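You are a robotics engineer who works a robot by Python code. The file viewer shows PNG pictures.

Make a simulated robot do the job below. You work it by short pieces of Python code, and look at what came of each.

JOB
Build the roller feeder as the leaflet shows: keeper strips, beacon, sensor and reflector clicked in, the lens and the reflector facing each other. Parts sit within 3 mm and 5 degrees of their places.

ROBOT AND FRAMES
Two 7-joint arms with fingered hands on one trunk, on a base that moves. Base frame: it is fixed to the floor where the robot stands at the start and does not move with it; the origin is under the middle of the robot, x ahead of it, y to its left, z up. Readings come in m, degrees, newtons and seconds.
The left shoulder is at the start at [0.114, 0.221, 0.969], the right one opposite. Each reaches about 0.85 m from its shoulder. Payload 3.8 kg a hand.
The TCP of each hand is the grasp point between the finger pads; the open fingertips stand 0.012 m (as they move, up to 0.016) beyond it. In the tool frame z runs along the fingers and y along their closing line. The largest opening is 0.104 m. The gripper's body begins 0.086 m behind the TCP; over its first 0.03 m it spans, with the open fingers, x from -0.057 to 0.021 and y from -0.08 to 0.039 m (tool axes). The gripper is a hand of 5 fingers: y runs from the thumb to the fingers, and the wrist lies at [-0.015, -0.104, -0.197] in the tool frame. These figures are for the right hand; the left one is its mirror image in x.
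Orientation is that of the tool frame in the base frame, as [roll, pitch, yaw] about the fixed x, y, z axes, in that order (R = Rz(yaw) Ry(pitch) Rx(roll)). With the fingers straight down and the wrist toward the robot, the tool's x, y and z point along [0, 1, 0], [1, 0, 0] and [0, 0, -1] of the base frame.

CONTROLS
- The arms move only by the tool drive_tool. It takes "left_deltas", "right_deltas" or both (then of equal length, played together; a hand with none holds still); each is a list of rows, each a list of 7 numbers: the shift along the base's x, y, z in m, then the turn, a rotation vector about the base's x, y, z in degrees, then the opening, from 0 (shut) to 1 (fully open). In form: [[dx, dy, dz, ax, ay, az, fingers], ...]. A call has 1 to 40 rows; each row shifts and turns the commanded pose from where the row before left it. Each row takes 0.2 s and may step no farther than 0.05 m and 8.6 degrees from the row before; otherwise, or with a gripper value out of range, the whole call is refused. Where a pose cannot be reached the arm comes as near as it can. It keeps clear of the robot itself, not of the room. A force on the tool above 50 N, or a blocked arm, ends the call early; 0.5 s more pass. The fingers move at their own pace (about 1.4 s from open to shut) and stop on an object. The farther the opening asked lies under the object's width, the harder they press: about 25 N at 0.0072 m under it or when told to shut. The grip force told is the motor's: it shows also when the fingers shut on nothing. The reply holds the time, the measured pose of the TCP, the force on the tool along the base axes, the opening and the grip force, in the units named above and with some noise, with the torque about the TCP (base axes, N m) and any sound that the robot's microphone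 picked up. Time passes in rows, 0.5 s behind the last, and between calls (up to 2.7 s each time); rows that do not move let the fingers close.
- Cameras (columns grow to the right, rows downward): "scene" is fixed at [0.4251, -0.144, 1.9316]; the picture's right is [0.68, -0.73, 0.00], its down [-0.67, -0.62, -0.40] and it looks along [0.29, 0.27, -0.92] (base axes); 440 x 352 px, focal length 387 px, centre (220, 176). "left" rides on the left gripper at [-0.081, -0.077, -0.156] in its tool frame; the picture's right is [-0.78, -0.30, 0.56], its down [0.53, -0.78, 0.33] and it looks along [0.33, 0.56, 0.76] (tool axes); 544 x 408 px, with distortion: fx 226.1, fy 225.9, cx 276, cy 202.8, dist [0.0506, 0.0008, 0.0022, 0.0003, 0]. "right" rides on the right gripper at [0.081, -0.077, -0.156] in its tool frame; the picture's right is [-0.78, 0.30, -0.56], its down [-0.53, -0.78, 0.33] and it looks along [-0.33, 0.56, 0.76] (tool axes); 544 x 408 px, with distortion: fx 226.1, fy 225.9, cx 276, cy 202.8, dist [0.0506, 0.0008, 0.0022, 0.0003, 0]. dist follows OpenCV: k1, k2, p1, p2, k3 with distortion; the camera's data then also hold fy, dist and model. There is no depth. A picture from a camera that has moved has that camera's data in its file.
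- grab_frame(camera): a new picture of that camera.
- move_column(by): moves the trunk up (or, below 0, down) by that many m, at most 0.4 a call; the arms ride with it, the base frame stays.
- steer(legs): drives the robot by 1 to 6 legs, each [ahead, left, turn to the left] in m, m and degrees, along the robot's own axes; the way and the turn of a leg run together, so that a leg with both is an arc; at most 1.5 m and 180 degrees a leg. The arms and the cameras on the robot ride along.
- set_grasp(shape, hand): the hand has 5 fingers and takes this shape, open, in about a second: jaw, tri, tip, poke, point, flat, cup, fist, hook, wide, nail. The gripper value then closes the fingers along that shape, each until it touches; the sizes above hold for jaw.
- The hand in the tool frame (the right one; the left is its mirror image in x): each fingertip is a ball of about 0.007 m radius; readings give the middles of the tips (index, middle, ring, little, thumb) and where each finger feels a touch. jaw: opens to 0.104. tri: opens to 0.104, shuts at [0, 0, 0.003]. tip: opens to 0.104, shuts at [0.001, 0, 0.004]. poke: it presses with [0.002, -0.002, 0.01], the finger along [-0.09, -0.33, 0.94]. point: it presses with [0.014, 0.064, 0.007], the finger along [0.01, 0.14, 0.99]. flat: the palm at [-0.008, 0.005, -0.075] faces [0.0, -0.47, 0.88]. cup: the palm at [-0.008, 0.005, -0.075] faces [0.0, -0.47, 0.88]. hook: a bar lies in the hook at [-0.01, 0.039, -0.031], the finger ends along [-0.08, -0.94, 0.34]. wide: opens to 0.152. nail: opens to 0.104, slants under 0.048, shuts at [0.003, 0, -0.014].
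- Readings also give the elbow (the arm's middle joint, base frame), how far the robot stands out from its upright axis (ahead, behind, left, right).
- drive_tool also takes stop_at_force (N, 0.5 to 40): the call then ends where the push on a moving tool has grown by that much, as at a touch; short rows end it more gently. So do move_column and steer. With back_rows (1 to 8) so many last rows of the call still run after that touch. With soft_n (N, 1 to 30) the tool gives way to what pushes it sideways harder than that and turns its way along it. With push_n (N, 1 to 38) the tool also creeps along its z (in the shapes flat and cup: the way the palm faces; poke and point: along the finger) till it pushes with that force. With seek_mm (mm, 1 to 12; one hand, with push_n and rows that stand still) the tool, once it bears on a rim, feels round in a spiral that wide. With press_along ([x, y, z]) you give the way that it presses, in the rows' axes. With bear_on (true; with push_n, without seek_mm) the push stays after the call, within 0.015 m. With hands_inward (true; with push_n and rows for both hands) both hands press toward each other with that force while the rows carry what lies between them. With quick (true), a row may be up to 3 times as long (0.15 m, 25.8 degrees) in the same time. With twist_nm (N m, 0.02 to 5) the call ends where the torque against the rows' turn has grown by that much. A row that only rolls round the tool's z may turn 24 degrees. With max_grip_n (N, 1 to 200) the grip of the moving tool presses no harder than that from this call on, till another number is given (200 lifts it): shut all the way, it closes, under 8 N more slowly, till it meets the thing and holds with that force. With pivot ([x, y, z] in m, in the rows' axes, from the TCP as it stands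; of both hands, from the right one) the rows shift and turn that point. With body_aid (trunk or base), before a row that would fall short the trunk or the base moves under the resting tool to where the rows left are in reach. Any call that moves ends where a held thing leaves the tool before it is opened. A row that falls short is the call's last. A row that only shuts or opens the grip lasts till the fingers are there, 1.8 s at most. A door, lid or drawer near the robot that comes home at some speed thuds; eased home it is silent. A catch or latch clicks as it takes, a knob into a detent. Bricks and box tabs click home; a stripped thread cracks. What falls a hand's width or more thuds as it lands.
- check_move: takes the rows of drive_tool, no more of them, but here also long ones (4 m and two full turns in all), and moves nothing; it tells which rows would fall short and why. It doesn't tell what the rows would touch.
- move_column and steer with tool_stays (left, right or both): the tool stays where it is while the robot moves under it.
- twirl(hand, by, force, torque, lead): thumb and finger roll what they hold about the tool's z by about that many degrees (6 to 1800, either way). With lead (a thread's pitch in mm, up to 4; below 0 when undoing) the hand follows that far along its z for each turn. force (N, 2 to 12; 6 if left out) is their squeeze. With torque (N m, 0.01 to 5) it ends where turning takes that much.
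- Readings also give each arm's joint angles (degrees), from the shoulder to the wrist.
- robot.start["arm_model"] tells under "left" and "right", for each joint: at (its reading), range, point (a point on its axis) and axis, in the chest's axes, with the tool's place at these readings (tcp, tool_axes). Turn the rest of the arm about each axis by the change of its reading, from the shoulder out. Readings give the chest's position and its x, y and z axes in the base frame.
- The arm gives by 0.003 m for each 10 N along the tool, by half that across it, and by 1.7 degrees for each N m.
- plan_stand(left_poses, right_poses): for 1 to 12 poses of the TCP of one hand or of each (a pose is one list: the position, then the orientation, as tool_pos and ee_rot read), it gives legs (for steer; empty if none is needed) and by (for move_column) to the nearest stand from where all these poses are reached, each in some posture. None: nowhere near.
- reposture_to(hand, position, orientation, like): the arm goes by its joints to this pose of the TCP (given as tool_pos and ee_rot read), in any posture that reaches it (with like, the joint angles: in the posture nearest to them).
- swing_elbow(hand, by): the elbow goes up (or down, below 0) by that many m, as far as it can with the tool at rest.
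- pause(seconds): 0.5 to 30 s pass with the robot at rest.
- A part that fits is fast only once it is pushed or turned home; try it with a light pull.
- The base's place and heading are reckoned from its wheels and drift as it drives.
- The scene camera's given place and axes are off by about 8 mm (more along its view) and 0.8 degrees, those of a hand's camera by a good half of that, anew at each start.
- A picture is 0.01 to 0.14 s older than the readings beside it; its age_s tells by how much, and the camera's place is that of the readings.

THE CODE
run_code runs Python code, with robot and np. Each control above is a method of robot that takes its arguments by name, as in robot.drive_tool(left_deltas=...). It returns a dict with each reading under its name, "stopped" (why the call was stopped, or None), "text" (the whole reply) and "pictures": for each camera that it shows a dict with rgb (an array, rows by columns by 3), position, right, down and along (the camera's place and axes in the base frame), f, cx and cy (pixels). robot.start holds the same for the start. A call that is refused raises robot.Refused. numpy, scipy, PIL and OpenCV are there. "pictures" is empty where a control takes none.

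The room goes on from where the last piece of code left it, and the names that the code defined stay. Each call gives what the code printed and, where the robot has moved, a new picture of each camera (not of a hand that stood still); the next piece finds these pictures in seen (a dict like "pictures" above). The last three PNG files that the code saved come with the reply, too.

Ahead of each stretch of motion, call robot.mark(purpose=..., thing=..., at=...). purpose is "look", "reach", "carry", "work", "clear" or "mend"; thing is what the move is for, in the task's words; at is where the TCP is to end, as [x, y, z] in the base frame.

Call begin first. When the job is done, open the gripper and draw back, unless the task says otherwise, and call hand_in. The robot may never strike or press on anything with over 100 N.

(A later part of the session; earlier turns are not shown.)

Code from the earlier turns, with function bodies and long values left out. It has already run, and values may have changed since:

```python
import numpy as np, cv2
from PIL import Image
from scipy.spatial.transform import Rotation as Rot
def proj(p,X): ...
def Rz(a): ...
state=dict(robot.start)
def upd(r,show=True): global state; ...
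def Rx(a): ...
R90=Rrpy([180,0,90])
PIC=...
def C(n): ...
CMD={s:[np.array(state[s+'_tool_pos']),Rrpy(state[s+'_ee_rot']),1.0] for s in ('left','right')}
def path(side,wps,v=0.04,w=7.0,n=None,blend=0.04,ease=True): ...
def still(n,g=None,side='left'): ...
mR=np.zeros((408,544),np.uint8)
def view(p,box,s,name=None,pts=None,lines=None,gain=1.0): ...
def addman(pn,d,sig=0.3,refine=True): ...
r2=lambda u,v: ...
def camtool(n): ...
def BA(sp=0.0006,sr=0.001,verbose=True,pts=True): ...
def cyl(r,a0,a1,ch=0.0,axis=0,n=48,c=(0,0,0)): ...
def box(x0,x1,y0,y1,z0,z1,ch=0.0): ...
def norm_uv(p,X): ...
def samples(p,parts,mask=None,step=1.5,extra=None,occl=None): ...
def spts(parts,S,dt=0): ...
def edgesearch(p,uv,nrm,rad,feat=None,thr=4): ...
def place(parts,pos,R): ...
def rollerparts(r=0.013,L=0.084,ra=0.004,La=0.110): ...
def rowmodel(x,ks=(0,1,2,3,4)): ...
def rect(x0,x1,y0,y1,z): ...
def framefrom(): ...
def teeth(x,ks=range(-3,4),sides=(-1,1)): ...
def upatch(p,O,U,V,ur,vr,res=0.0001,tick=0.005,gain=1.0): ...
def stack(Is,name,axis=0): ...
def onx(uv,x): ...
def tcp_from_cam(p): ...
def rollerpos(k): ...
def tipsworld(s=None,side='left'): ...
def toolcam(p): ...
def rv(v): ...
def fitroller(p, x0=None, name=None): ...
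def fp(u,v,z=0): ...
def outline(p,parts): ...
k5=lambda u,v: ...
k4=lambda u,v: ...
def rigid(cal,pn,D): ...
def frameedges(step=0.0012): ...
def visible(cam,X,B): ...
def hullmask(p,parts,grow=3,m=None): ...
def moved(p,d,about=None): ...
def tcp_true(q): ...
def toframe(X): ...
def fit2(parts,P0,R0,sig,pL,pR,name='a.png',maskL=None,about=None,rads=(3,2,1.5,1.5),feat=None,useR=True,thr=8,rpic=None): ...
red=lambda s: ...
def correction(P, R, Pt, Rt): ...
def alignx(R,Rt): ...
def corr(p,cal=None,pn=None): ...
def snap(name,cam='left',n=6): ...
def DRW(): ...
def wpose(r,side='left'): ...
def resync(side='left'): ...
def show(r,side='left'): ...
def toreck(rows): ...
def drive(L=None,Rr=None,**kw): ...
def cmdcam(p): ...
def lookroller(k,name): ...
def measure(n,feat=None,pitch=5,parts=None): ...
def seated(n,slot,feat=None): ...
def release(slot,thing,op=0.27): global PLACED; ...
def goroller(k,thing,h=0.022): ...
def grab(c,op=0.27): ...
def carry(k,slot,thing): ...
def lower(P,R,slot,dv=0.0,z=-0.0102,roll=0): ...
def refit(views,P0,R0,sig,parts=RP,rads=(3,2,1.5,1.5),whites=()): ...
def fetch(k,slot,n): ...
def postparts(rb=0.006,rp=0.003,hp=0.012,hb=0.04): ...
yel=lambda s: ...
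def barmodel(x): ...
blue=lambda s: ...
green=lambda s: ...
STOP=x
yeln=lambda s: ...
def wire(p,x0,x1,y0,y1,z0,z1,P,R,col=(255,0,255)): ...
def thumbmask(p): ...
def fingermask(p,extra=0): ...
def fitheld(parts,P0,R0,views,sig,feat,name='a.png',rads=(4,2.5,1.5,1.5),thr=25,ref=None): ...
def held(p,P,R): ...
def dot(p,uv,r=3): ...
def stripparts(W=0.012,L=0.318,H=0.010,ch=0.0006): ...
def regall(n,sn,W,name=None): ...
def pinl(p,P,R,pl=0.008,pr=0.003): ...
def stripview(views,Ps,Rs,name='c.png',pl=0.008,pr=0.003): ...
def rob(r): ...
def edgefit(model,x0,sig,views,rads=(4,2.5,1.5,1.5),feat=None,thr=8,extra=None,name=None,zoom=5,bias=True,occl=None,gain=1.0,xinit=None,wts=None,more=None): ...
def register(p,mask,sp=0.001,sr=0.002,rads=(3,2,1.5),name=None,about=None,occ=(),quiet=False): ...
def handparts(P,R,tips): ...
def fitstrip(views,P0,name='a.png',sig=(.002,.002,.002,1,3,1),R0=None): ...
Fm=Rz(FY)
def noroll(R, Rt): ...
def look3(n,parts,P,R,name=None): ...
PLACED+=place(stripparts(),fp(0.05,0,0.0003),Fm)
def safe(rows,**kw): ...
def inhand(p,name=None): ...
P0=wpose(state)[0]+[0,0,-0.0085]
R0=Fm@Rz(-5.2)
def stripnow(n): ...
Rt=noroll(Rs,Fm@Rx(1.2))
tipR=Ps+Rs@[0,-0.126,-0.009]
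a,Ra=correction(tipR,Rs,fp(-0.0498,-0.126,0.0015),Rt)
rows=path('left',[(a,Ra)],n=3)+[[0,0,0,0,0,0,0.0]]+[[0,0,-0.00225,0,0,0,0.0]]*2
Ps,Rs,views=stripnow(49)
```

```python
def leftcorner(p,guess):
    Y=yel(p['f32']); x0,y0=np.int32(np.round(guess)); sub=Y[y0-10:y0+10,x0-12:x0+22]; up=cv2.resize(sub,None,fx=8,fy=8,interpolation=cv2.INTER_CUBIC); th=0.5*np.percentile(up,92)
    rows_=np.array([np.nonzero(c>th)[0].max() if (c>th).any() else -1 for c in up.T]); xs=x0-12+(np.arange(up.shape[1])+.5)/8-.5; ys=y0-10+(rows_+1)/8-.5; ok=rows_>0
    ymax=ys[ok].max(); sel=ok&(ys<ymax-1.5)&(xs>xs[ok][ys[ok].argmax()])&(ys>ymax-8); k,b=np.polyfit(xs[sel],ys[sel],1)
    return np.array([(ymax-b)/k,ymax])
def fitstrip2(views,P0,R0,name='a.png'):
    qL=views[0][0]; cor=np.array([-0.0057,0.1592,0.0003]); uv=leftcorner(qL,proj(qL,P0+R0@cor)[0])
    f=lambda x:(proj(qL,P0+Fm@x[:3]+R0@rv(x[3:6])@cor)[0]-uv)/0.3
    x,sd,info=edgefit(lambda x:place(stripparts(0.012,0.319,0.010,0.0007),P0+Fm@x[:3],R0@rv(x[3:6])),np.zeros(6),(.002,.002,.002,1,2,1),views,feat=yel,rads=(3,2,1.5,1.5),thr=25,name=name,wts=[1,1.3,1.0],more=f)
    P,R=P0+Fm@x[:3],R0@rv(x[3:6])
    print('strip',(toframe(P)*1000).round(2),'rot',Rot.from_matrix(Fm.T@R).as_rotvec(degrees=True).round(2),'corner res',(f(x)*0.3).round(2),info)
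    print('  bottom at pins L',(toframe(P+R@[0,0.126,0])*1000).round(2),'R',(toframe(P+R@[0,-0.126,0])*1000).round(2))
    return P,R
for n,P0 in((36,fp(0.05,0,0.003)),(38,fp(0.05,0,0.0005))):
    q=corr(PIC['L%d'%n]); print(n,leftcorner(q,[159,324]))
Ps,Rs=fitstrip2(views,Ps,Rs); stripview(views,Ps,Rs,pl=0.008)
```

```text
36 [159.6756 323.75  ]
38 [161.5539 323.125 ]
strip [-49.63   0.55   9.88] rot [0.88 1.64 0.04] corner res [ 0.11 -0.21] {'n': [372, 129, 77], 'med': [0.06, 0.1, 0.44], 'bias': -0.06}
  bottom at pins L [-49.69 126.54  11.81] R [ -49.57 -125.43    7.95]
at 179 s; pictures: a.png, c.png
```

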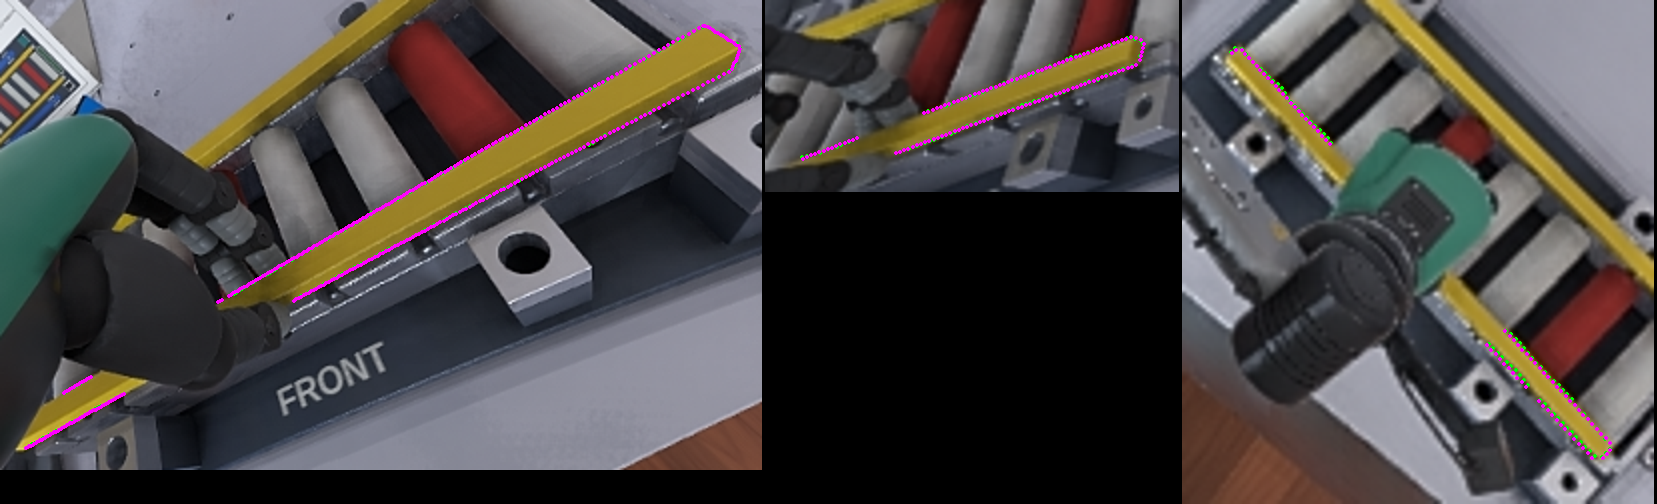

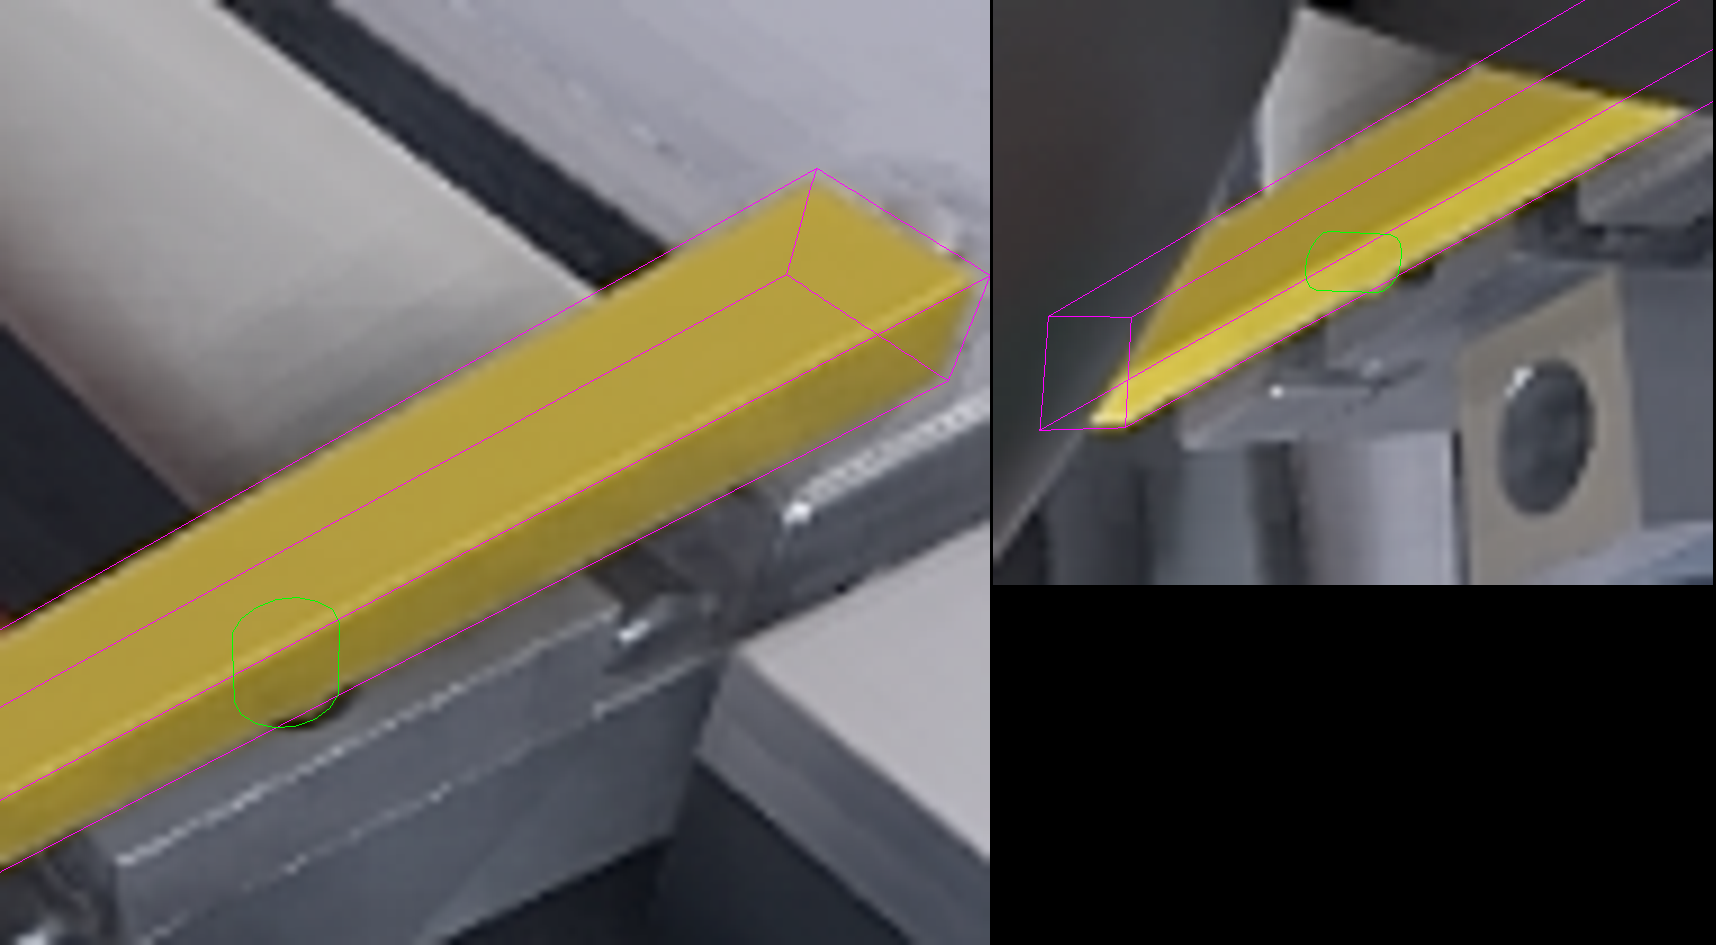

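```python
d=Fm@[-0.0005,-0.0008,0]; c0=CMD['left'][0].copy()
rows=[[*d,0,0,0,0.0],[0,0,0,0,0,0,0.0]]+[[0,0,-0.0015,0,0,0,0.0]]*4
r=drive([[float(v) for v in q] for q in rows],stop_at_force=3)
Ps,Rs,views=stripnow(50); Ps,Rs=fitstrip2(views,Ps,Rs); stripview(views,Ps,Rs,pl=0.008)
```

```text
t 180.1 stop None pos [ 0.6276 -0.1937  0.9427] err mm [-2.3  1.1 -0.4] [-0.  -0.1  0.2] F [0.0, -0.8, 0.6] T [0.0, 0.01, -0.03] w 0.0049 gf 7.7 q [87, 35, -87, 117, 45, -96, 96] elb z 1.1342 base [0.1577, -0.0815, -20.1]
   {'left_touch': [[-0.0079, 0.0051, 0.0046], [0.0084, 0.0059, 0.0042], None, None, [-0.0013, -0.0075, 0.0037]]}
in hand [ 0.27  0.34 -0.14] [ 1.15  0.23 -1.96] {'n': [370], 'med': [0.05], 'bias': -0.04} [[-0.0087, 0.0101, 0.0037], [0.0092, 0.0115, 0.0037]] [-0.0003, -0.0117, 0.0038]
reg left mm [-0.64 -0.17 -0.08] deg [ 0.05  0.05 -0.04] sd [0.09 0.09 0.13] n 509 med 0.25
reg right mm [-0.15  0.41  0.28] deg [0.03 0.01 0.01] sd [0.46 0.5  0.56] n 450 med 0.17
reg scene mm [0.19 0.01 0.05] deg [ 0. -0.  0.] sd [0.36 0.33 0.48] n 375 med 0.23
strip [-49.65  -0.17   3.56] rot [ 0.63  1.17 -0.18] sd [0.24 0.16 0.46] [0.19 1.36 0.09] {'n': [368, 128, 78], 'med': [0.07, 0.15, 0.42], 'bias': -0.01}
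  pin tips L [-49.43 125.92  -4.05] R [ -50.24 -126.06   -6.82]
strip [-50.4   -0.16   5.08] rot [1.2  1.35 0.1 ] corner res [ 0.09 -0.18] {'n': [368, 128, 77], 'med': [0.06, 0.17, 0.49], 'bias': -0.05}
  bottom at pins L [-50.59 125.81   7.73] R [ -50.21 -126.13    2.43]
at 180 s; pictures: scene, left, a.png, c.png
```

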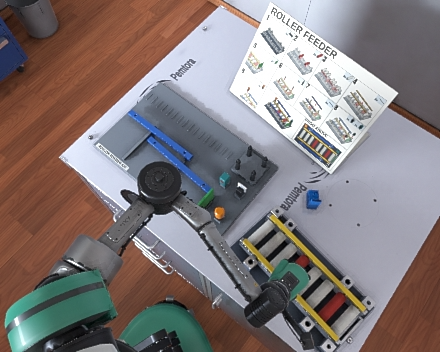

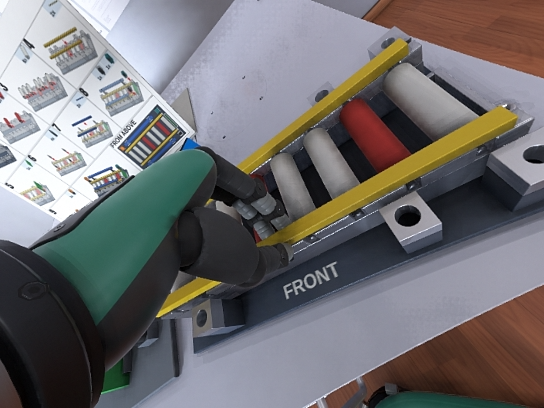

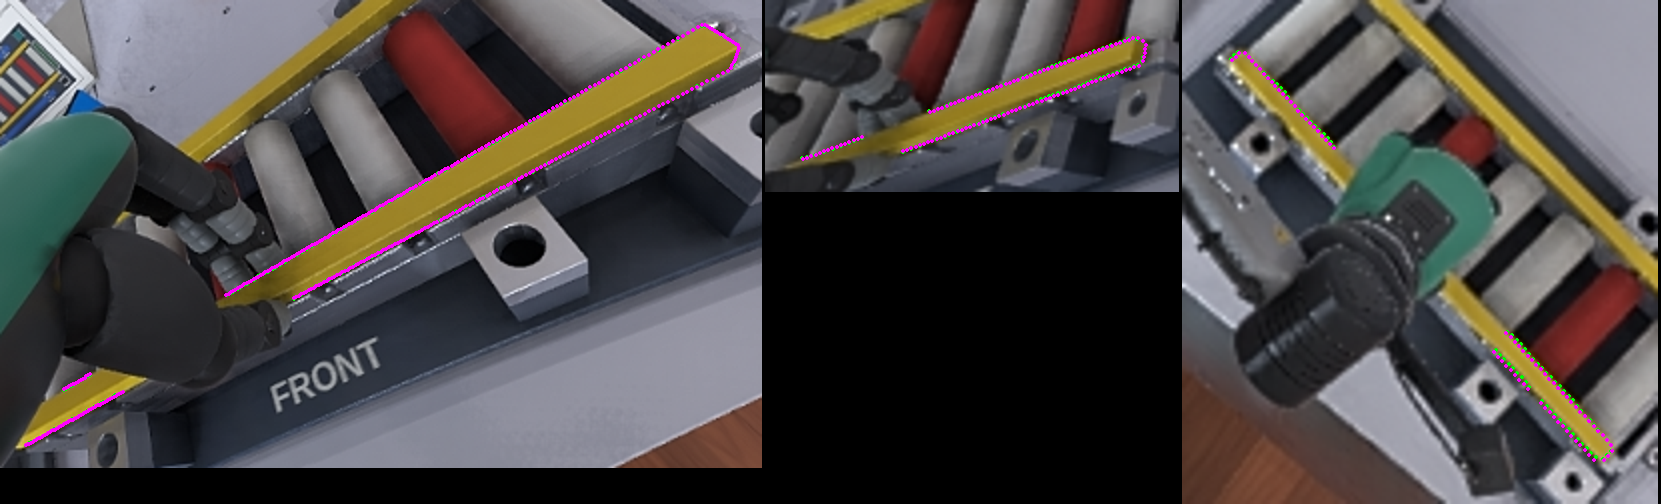

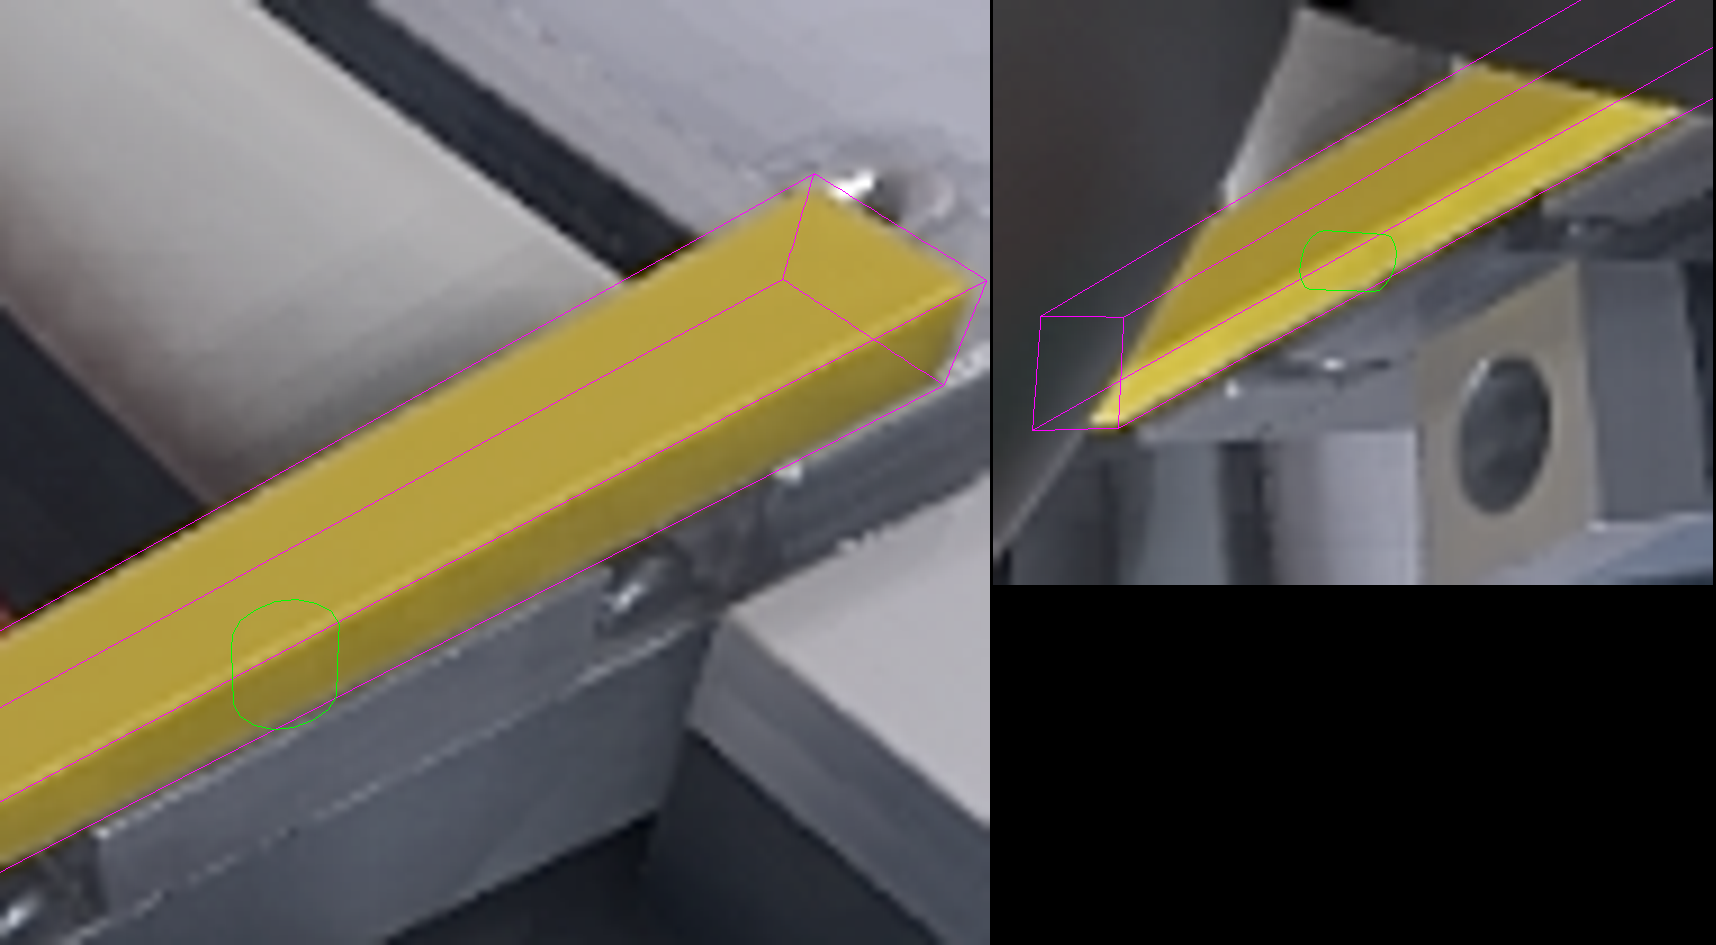

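```python
Ps,Rs,views=stripnow(51)
Ps,Rs=fitstrip2(views,Ps,Rs)
stripview(views,Ps,Rs,pl=0.008,pr=0.002)
Image.fromarray(PIC['L51']['rgb']).resize((1088,816),Image.BICUBIC).save('b.png')
```

```text
in hand [ 0.28  0.29 -0.14] [ 1.18  0.24 -1.95] {'n': [369], 'med': [0.06], 'bias': -0.04} [[-0.0087, 0.0101, 0.0037], [0.0092, 0.0115, 0.0037]] [-0.0003, -0.0117, 0.0038]
reg left mm [-0.64 -0.17 -0.08] deg [ 0.05  0.05 -0.04] sd [0.09 0.09 0.13] n 510 med 0.25
reg right mm [-0.15  0.41  0.28] deg [0.03 0.01 0.01] sd [0.46 0.5  0.56] n 447 med 0.17
reg scene mm [0.18 0.01 0.05] deg [ 0. -0.  0.] sd [0.36 0.33 0.48] n 379 med 0.23
strip [-49.65  -0.17   3.56] rot [ 0.63  1.16 -0.18] sd [0.24 0.16 0.46] [0.19 1.35 0.09] {'n': [369, 128, 77], 'med': [0.06, 0.16, 0.42], 'bias': -0.01}
  pin tips L [-49.43 125.92  -4.07] R [ -50.24 -126.06   -6.82]
strip [-50.43  -0.1    5.12] rot [1.17 1.4  0.08] corner res [ 0.08 -0.18] {'n': [367, 128, 77], 'med': [0.05, 0.17, 0.52], 'bias': -0.05}
  bottom at pins L [-50.58 125.88   7.69] R [ -50.27 -126.07    2.55]
at 180 s; pictures: a.png, c.png, b.png
```

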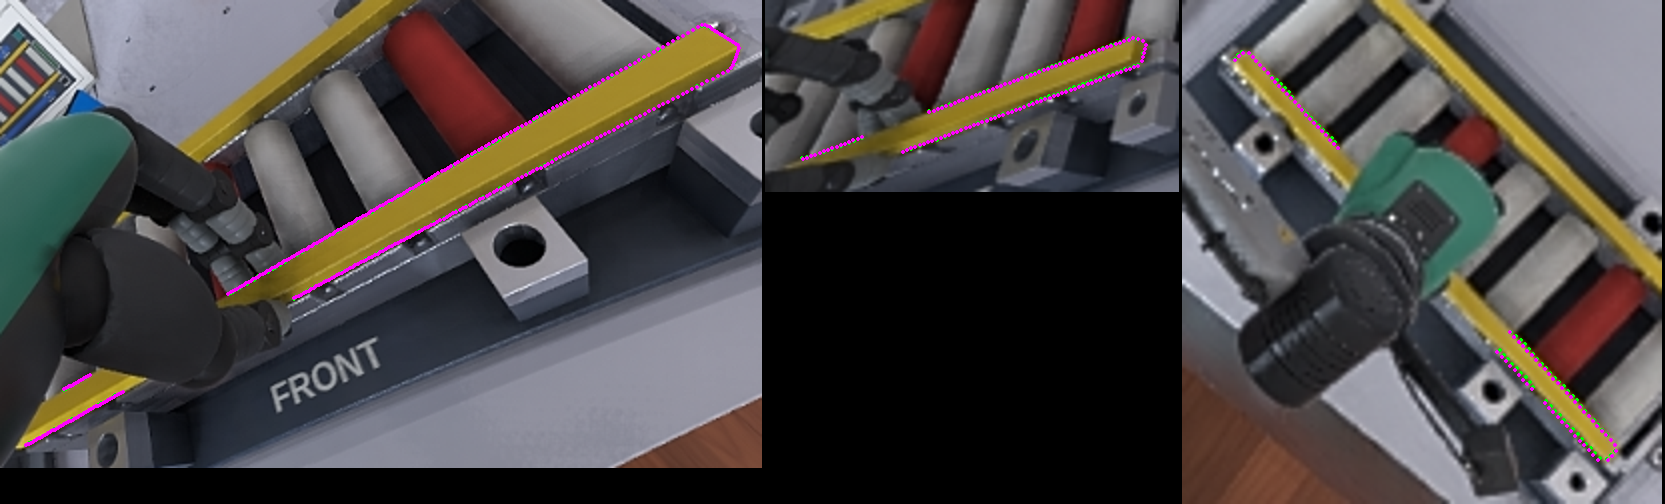

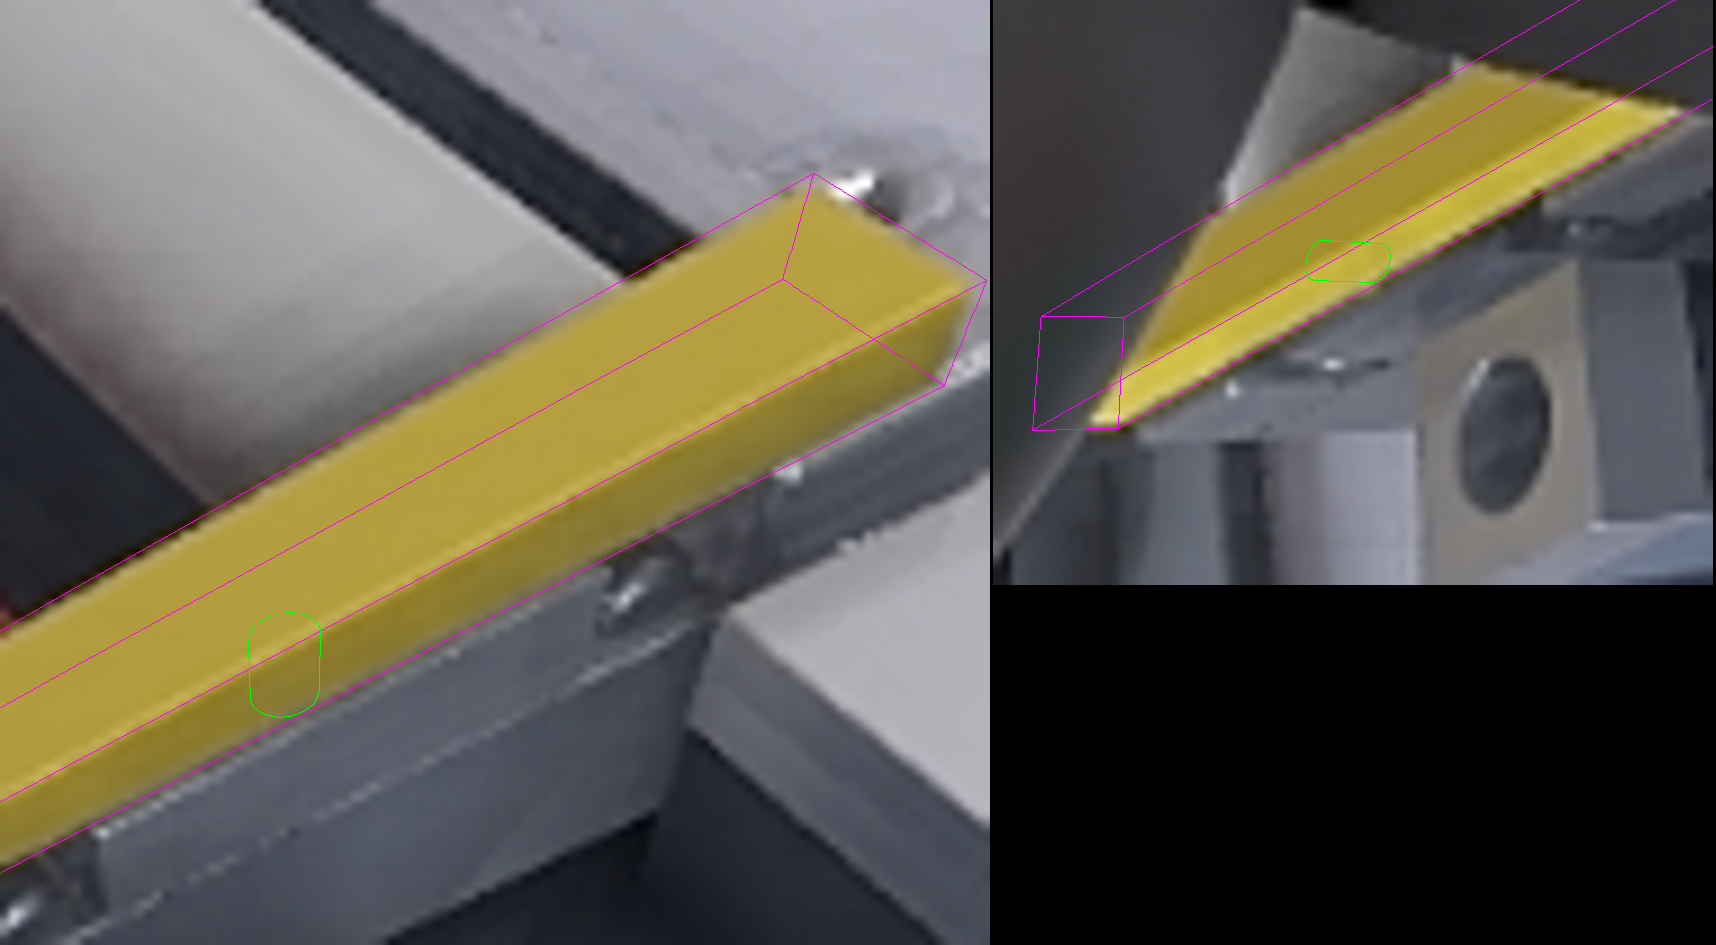

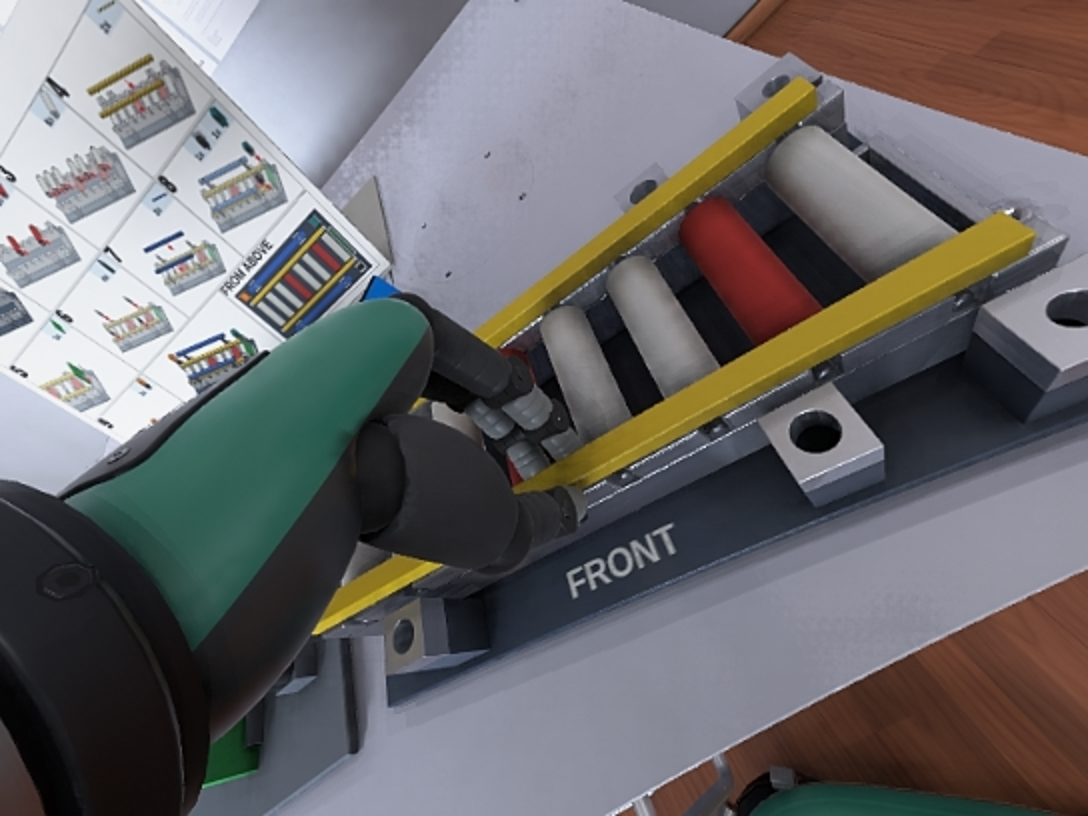

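```python
P,R,g=CMD['left']
tgt=P+Fm@np.array([0.0004,0,-0.003])
robot.mark(purpose='carry',thing='front keeper strip',at=[float(v) for v in tgt])
Rt=Fm@Rx(-0.9)@Fm.T@R
rows=path('left',[(P+Fm@[0.0004,0,0],R,0)],n=1)
rows+=[[0,0,-0.00075,*[float(v) for v in Fm@[-0.225,0,0]],0]]*4+still(3)
r=drive(rows,stop_at_force=6)
Ps,Rs,views=stripnow(52)
Ps,Rs=fitstrip2(views,Ps,Rs)
stripview(views,Ps,Rs,pl=0.005,pr=0.002)
```

```text
t 181.8 stop None pos [ 0.628  -0.1943  0.9409] err mm [-2.3  0.6  0.8] [-0.2  0.1  0.1] F [-0.27, 0.27, 0.67] T [-0.05, -0.06, 0.01] w 0.0049 gf 8.1 q [86, 36, -86, 117, 45, -94, 96] elb z 1.1348 base [0.1576, -0.0815, -20.0]
   {'left_touch': [[-0.0078, 0.0048, 0.0052], [0.009, 0.0047, 0.0041], None, None, [-0.0018, -0.007, 0.0036]]}
in hand [ 0.13  0.3  -0.18] [ 1.24 -0.19 -1.92] {'n': [374], 'med': [0.06], 'bias': -0.06} [[-0.0077, 0.0101, 0.0044], [0.0092, 0.0115, 0.0037]] [-0.0003, -0.0117, 0.0038]
reg left mm [ 0.03 -0.2  -0.39] deg [-0.01  0.   -0.02] sd [0.09 0.09 0.12] n 492 med 0.25
reg right mm [-0.13  0.34  0.22] deg [0.03 0.01 0.01] sd [0.46 0.5  0.56] n 438 med 0.15
reg scene mm [ 0.18 -0.    0.05] deg [-0. -0.  0.] sd [0.36 0.33 0.48] n 381 med 0.23
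strip [-49.02  -0.35   0.41] rot [-0.39 -0.13 -0.19] sd [0.23 0.17 0.45] [0.19 1.28 0.09] {'n': [373, 124, 78], 'med': [0.07, 0.14, 0.38], 'bias': -0.03}
  pin tips L [-48.59 125.58  -9.45] R [ -49.41 -126.41   -7.74]
strip [-49.75  -0.24   1.95] rot [ 0.15 -0.37  0.06] corner res [ 0.12 -0.1 ] {'n': [372, 124, 77], 'med': [0.07, 0.14, 0.48], 'bias': -0.06}
  bottom at pins L [-49.88 125.76   2.28] R [ -49.61 -126.24    1.63]
at 182 s; pictures: scene, left, a.png, c.png
```

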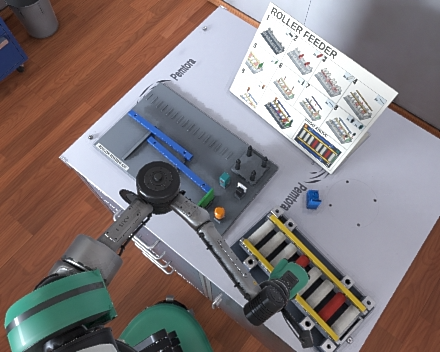

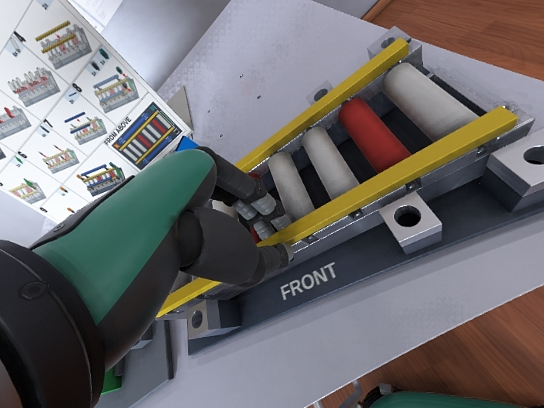

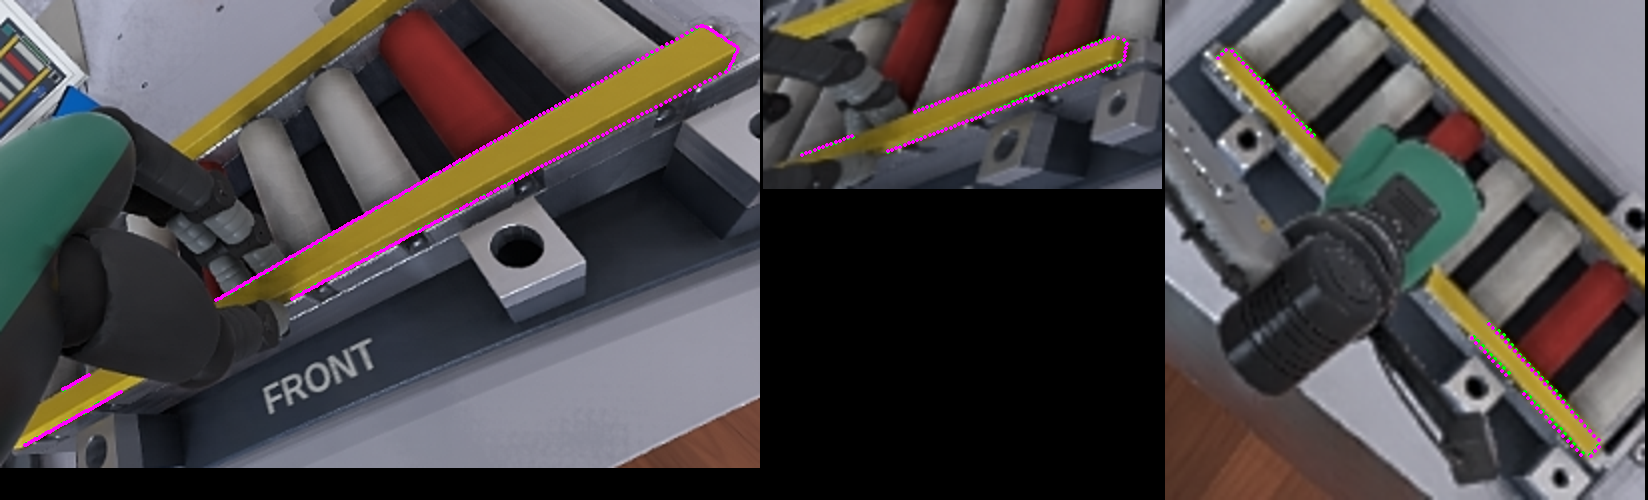

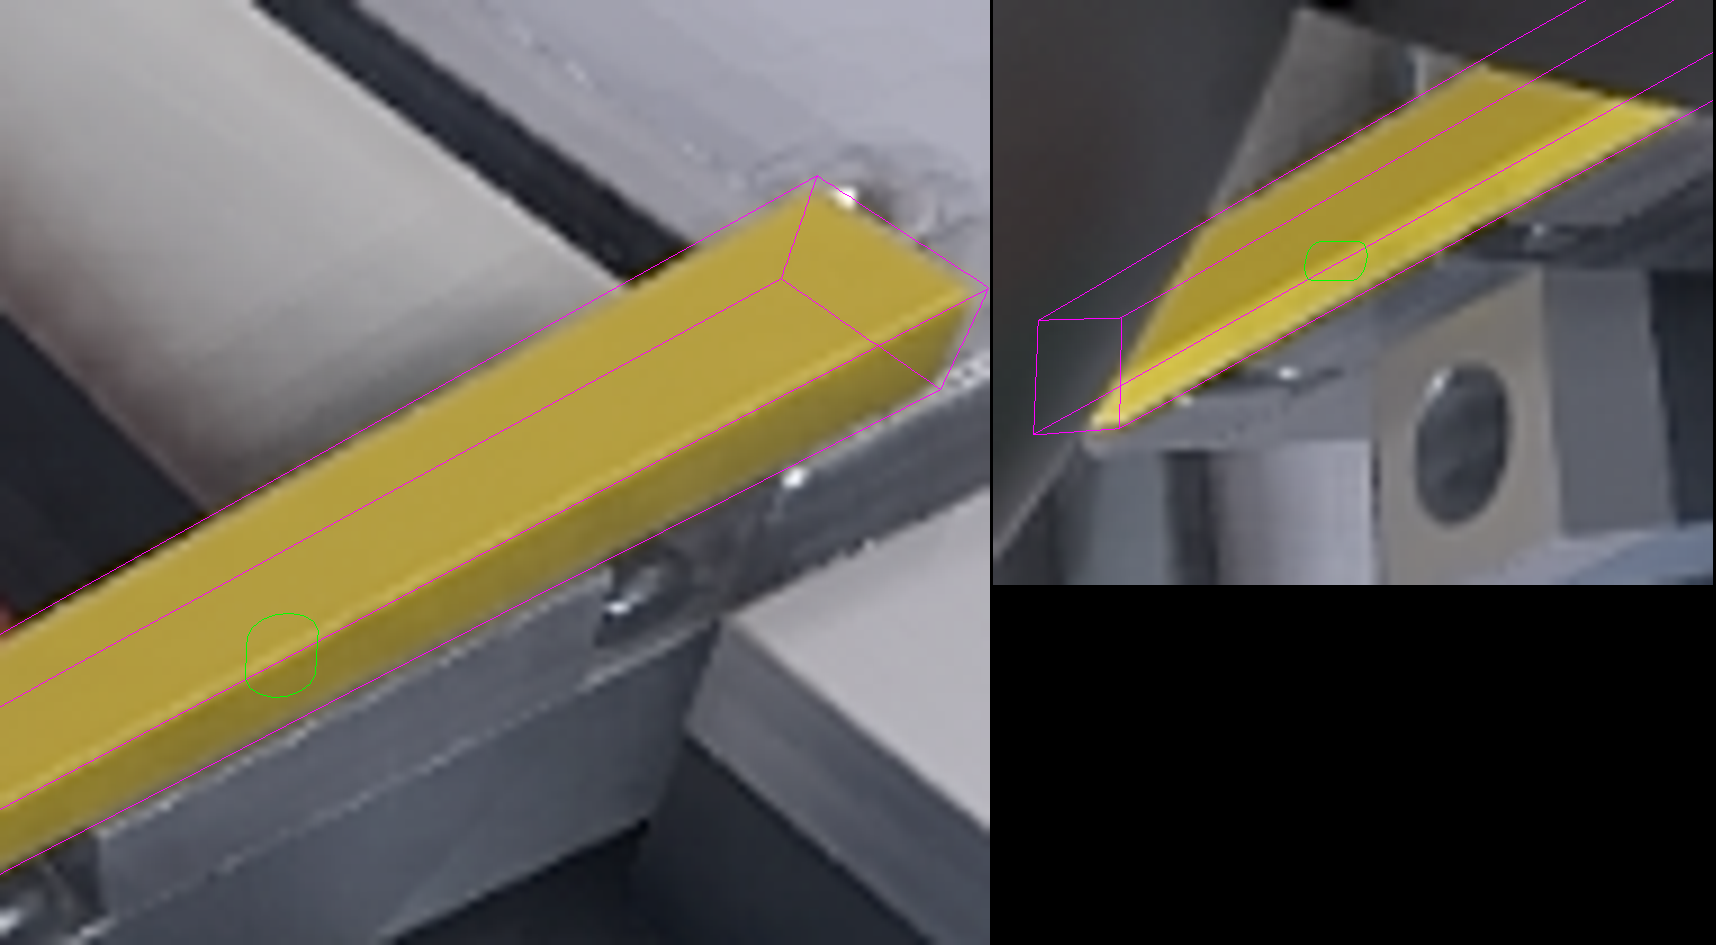

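```python
P,R,g=CMD['left']
robot.mark(purpose='work',thing='front keeper strip',at=[float(P[0]),float(P[1]),float(P[2]-0.002)])
rows=still(2)+[[0,0,-0.0012,0,0,0,0]]*7+still(2)
r=drive(rows,stop_at_force=18,max_grip_n=25)
print(r['text'][-400:])
```

```text
t 184.2 stop None pos [ 0.6294 -0.1942  0.938 ] err mm [-0.9  0.7  6.3] [-0.5 -0.3  0.3] F [-1.52, 1.87, 13.08] T [-0.06, -0.12, 0.07] w 0.0047 gf 25.6 q [86, 36, -87, 117, 44, -94, 96] elb z 1.1333 base [0.1576, -0.0815, -20.0]
   {'left_touch': [[-0.0096, 0.0065, 0.007], [0.0079, 0.0045, 0.0032], None, None, [0.0003, -0.0066, 0.0028]], 'heard': 'snap'}
 -47.9, 40.2, -159.3]
right_elbow: [0.0227, -0.5833, 1.1764]
left joints allow a turn about the tool's z of: [240.0, -90.0]
trunk travel left (down, up): [-0.252, 0.204]
robot x, y, heading: [0.1576, -0.0815, -20.0]
stands out: [0.585, 0.357, 0.423, 0.575]
chest position: [0.1606, -0.0824, 1.1828]
chest axes: [[0.9339, -0.3408, -0.1079], [0.3428, 0.9394, 0.0], [0.1014, -0.037, 0.9942]]
heard: snap
at 184 s; pictures: scene
```

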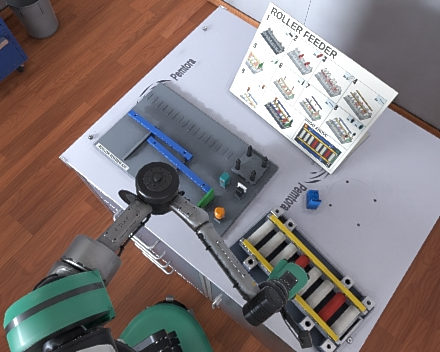

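```python
P,R,g=CMD['left']
robot.mark(purpose='work',thing='front keeper strip',at=[float(P[0]),float(P[1]),0.940])
rows=[[0,0,0.0025,0,0,0,0]]*3+[[0,0,0.0015,0,0,0,0]]*2+still(3)
r=drive(rows)
Ps,Rs,views=stripnow(53)
Ps,Rs=fitstrip2(views,Ps,Rs)
```

```text
t 185.9 stop None pos [ 0.6284 -0.1943  0.9402] err mm [-1.9  0.6 -2. ] [-0.1  0.2 -0.1] F [-1.19, -0.44, -6.41] T [-0.03, -0.04, -0.03] w 0.0046 gf 24.7 q [86, 35, -86, 117, 44, -95, 96] elb z 1.1305 base [0.1576, -0.0815, -20.0]
   {'left_touch': [[-0.0091, 0.0045, 0.004], [0.0103, 0.0058, 0.0044], None, None, [0.0001, -0.0066, 0.0037]]}
in hand [ 0.19  0.51 -0.25] [ 1.28 -0.31 -1.85] {'n': [373], 'med': [0.07], 'bias': -0.11} [[-0.0079, 0.0093, 0.004], [0.0098, 0.0102, 0.0038]] [-0.0005, -0.0115, 0.0032]
reg left mm [ 0.14 -0.33 -0.52] deg [ 0.03  0.03 -0.04] sd [0.1  0.09 0.13] n 498 med 0.26
reg right mm [ 0.4  -0.76 -0.47] deg [-0.05 -0.01 -0.01] sd [0.46 0.49 0.56] n 456 med 0.16
reg scene mm [ 0.18 -0.    0.04] deg [-0. -0.  0.] sd [0.36 0.33 0.48] n 381 med 0.23
strip [-49.41  -0.57  -0.71] rot [-0.38 -0.12 -0.17] sd [0.23 0.18 0.46] [0.19 1.31 0.09] {'n': [371, 124, 78], 'med': [0.09, 0.19, 0.39], 'bias': -0.06}
  pin tips L [-49.02 125.37 -10.54] R [ -49.76 -126.63   -8.88]
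strip [-50.1   -0.46   0.78] rot [ 0.15 -0.32  0.07] corner res [ 0.14 -0.03] {'n': [371, 125, 79], 'med': [0.08, 0.15, 0.46], 'bias': -0.09}
  bottom at pins L [-50.26 125.53   1.11] R [ -49.95 -126.46    0.46]
at 186 s; pictures: scene, a.png
```

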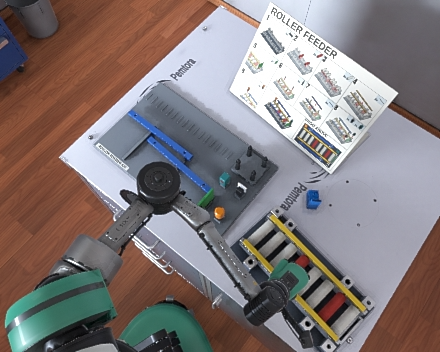

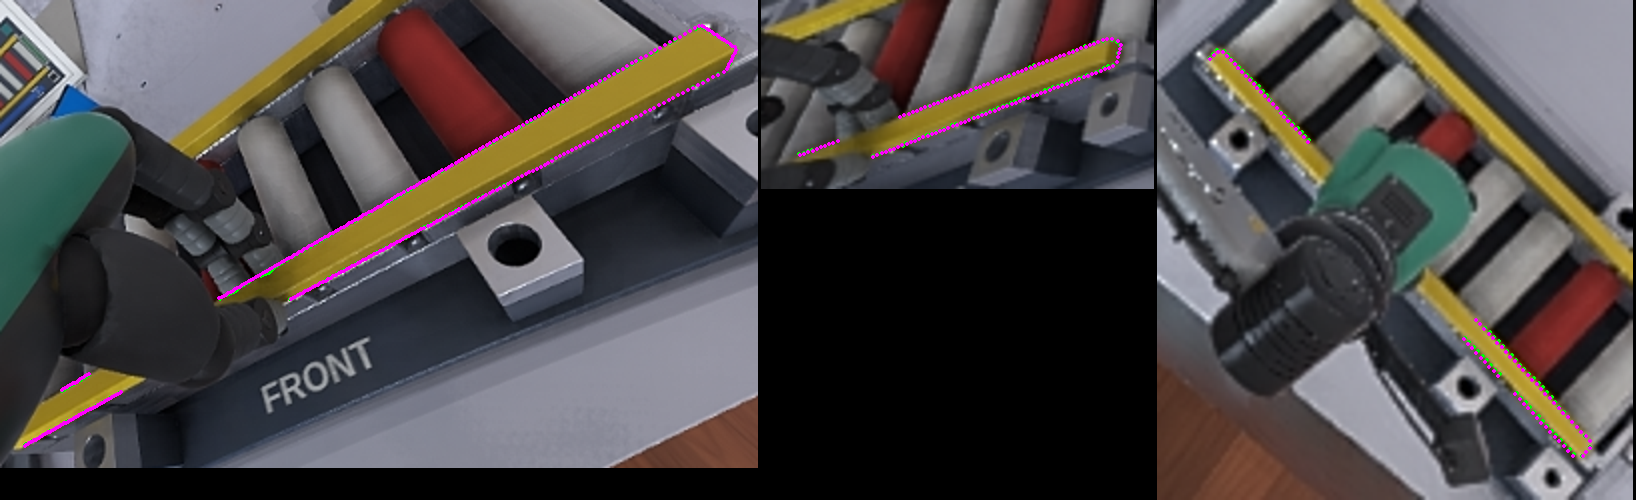

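```python
PLACED+=place(stripparts(0.012,0.319,0.0105,0.0007),fp(-0.05,0,0),Fm)
print(STOP)
for n in ['R1','R2','R5','R34','R53','L53','L30','L34','L35','L36','L37','L38']:
    p=C(n); print(n,PIC[n]['stand'],(toframe(p['position'])*1000).round(0),proj(p,fp(0,-0.165,-0.02)).round(0))
ims=[]
for n in ['R1','R2','R5','R34','R53','L37']:
    p=C(n); u=proj(p,fp(0,-0.165,-0.02))[0]; ims.append(view(p,(u[0]-55,u[1]-50,u[0]+55,u[1]+50),5,gain=1.8))
stack(ims[:3],'a.png',1); stack(ims[3:],'b.png',1)
```

```text
[0.6528 0.1185 0.9502 3.1199 0.0757 0.0072 0.061 ]
R1 1 [-152. -101.  432.] [[180. 220.]]
R2 1 [-225. -462.  321.] [[172. 290.]]
R5 1 [-224. -462.  321.] [[172. 291.]]
R34 3 [-226. -464.  320.] [[172. 290.]]
R53 3 [-226. -463.  321.] [[173. 289.]]
L53 3 [-126.  -76.  162.] [[451.  95.]]
L30 3 [-146.  458.  153.] [[-65365.  37077.]]
L34 3 [-29. -79. 182.] [[567. 200.]]
L35 3 [-30. -76. 171.] [[578. 190.]]
L36 3 [-29. -78. 162.] [[583. 189.]]
L37 3 [-30. -75. 160.] [[591. 185.]]
L38 3 [-29. -76. 160.] [[592. 183.]]
at 186 s; pictures: a.png, b.png
```

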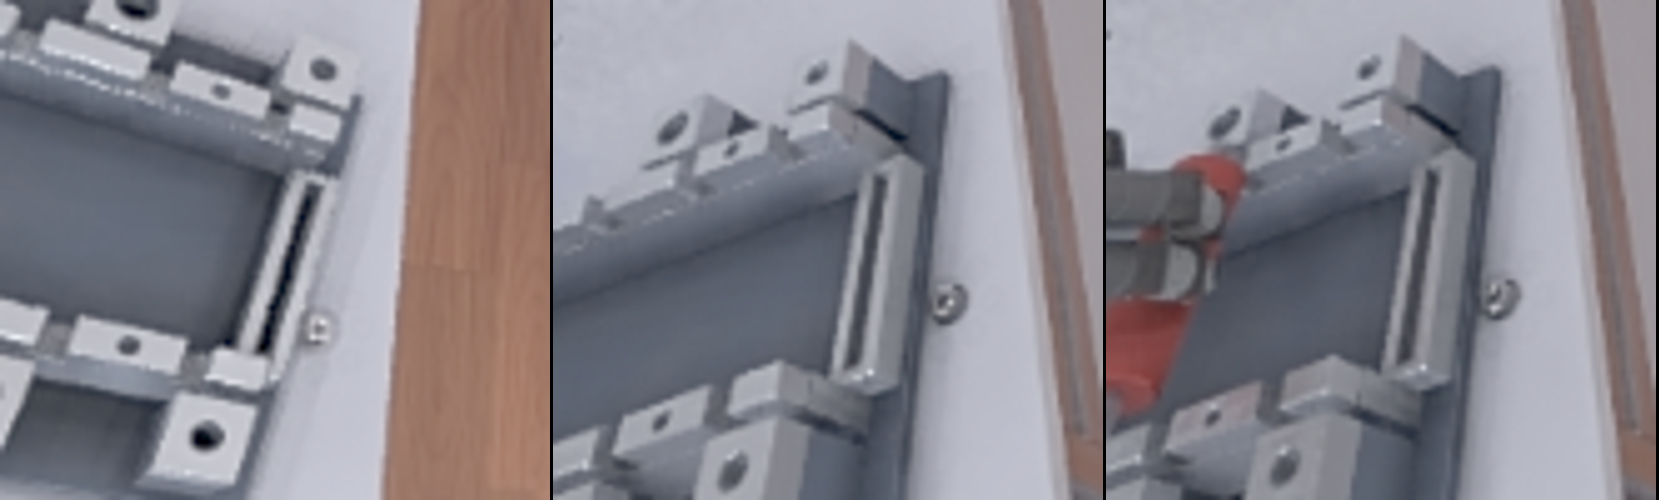

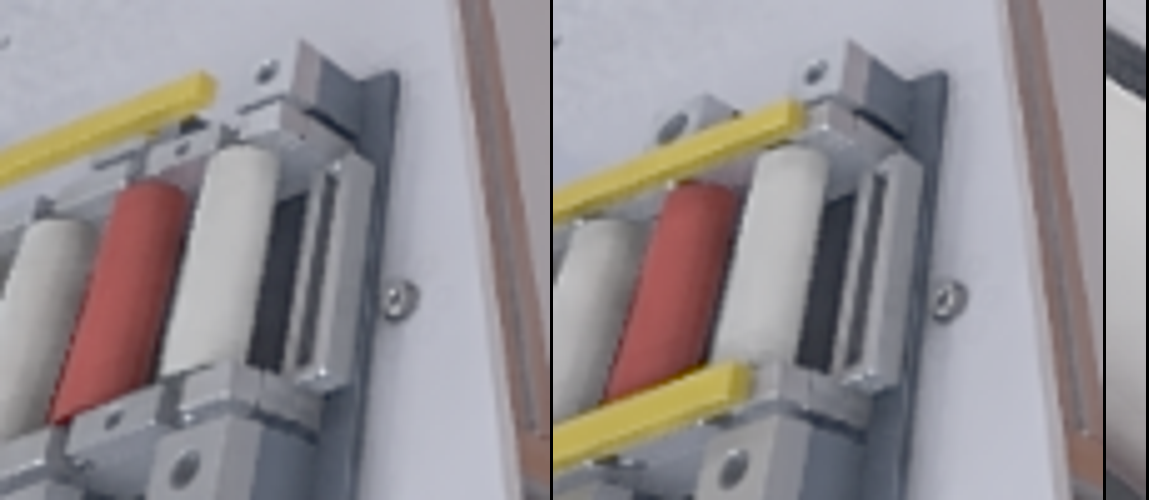

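```python
sv=PLACED[:]; PLACED[:]=[]
qR1=register(C('R1'),mR); qR2=register(C('R2'),mR); qS0=register(C('S'),np.zeros((352,440),np.uint8),sp=0.0005,sr=0.0003,rads=(1.5,1.5))
PLACED[:]=sv
qR53=views[1][0]; qL53=views[0][0]
U=Fm[:,0];V=Fm[:,1]
for z,nm in [(-0.030,'a.png'),(-0.034,'b.png')]:
    stack([upatch(q,fp(0,0,z),U,V,(-0.055,0.055),(-0.190,-0.150),res=0.0001,gain=1.6) for q in [qR1,qR2,qS0]],nm,0)
```

```text
reg right mm [-0.09 -0.06  0.09] deg [ 0.02  0.   -0.01] sd [0.61 0.65 0.55] n 1417 med 0.18
reg right mm [ 0.15 -0.7   0.04] deg [ 0.03 -0.01  0.07] sd [0.55 0.43 0.68] n 1907 med 0.17
reg scene mm [-0.06  0.05  0.01] deg [0. 0. 0.] sd [0.3  0.3  0.46] n 2242 med 0.27
at 186 s; pictures: a.png, b.png
```

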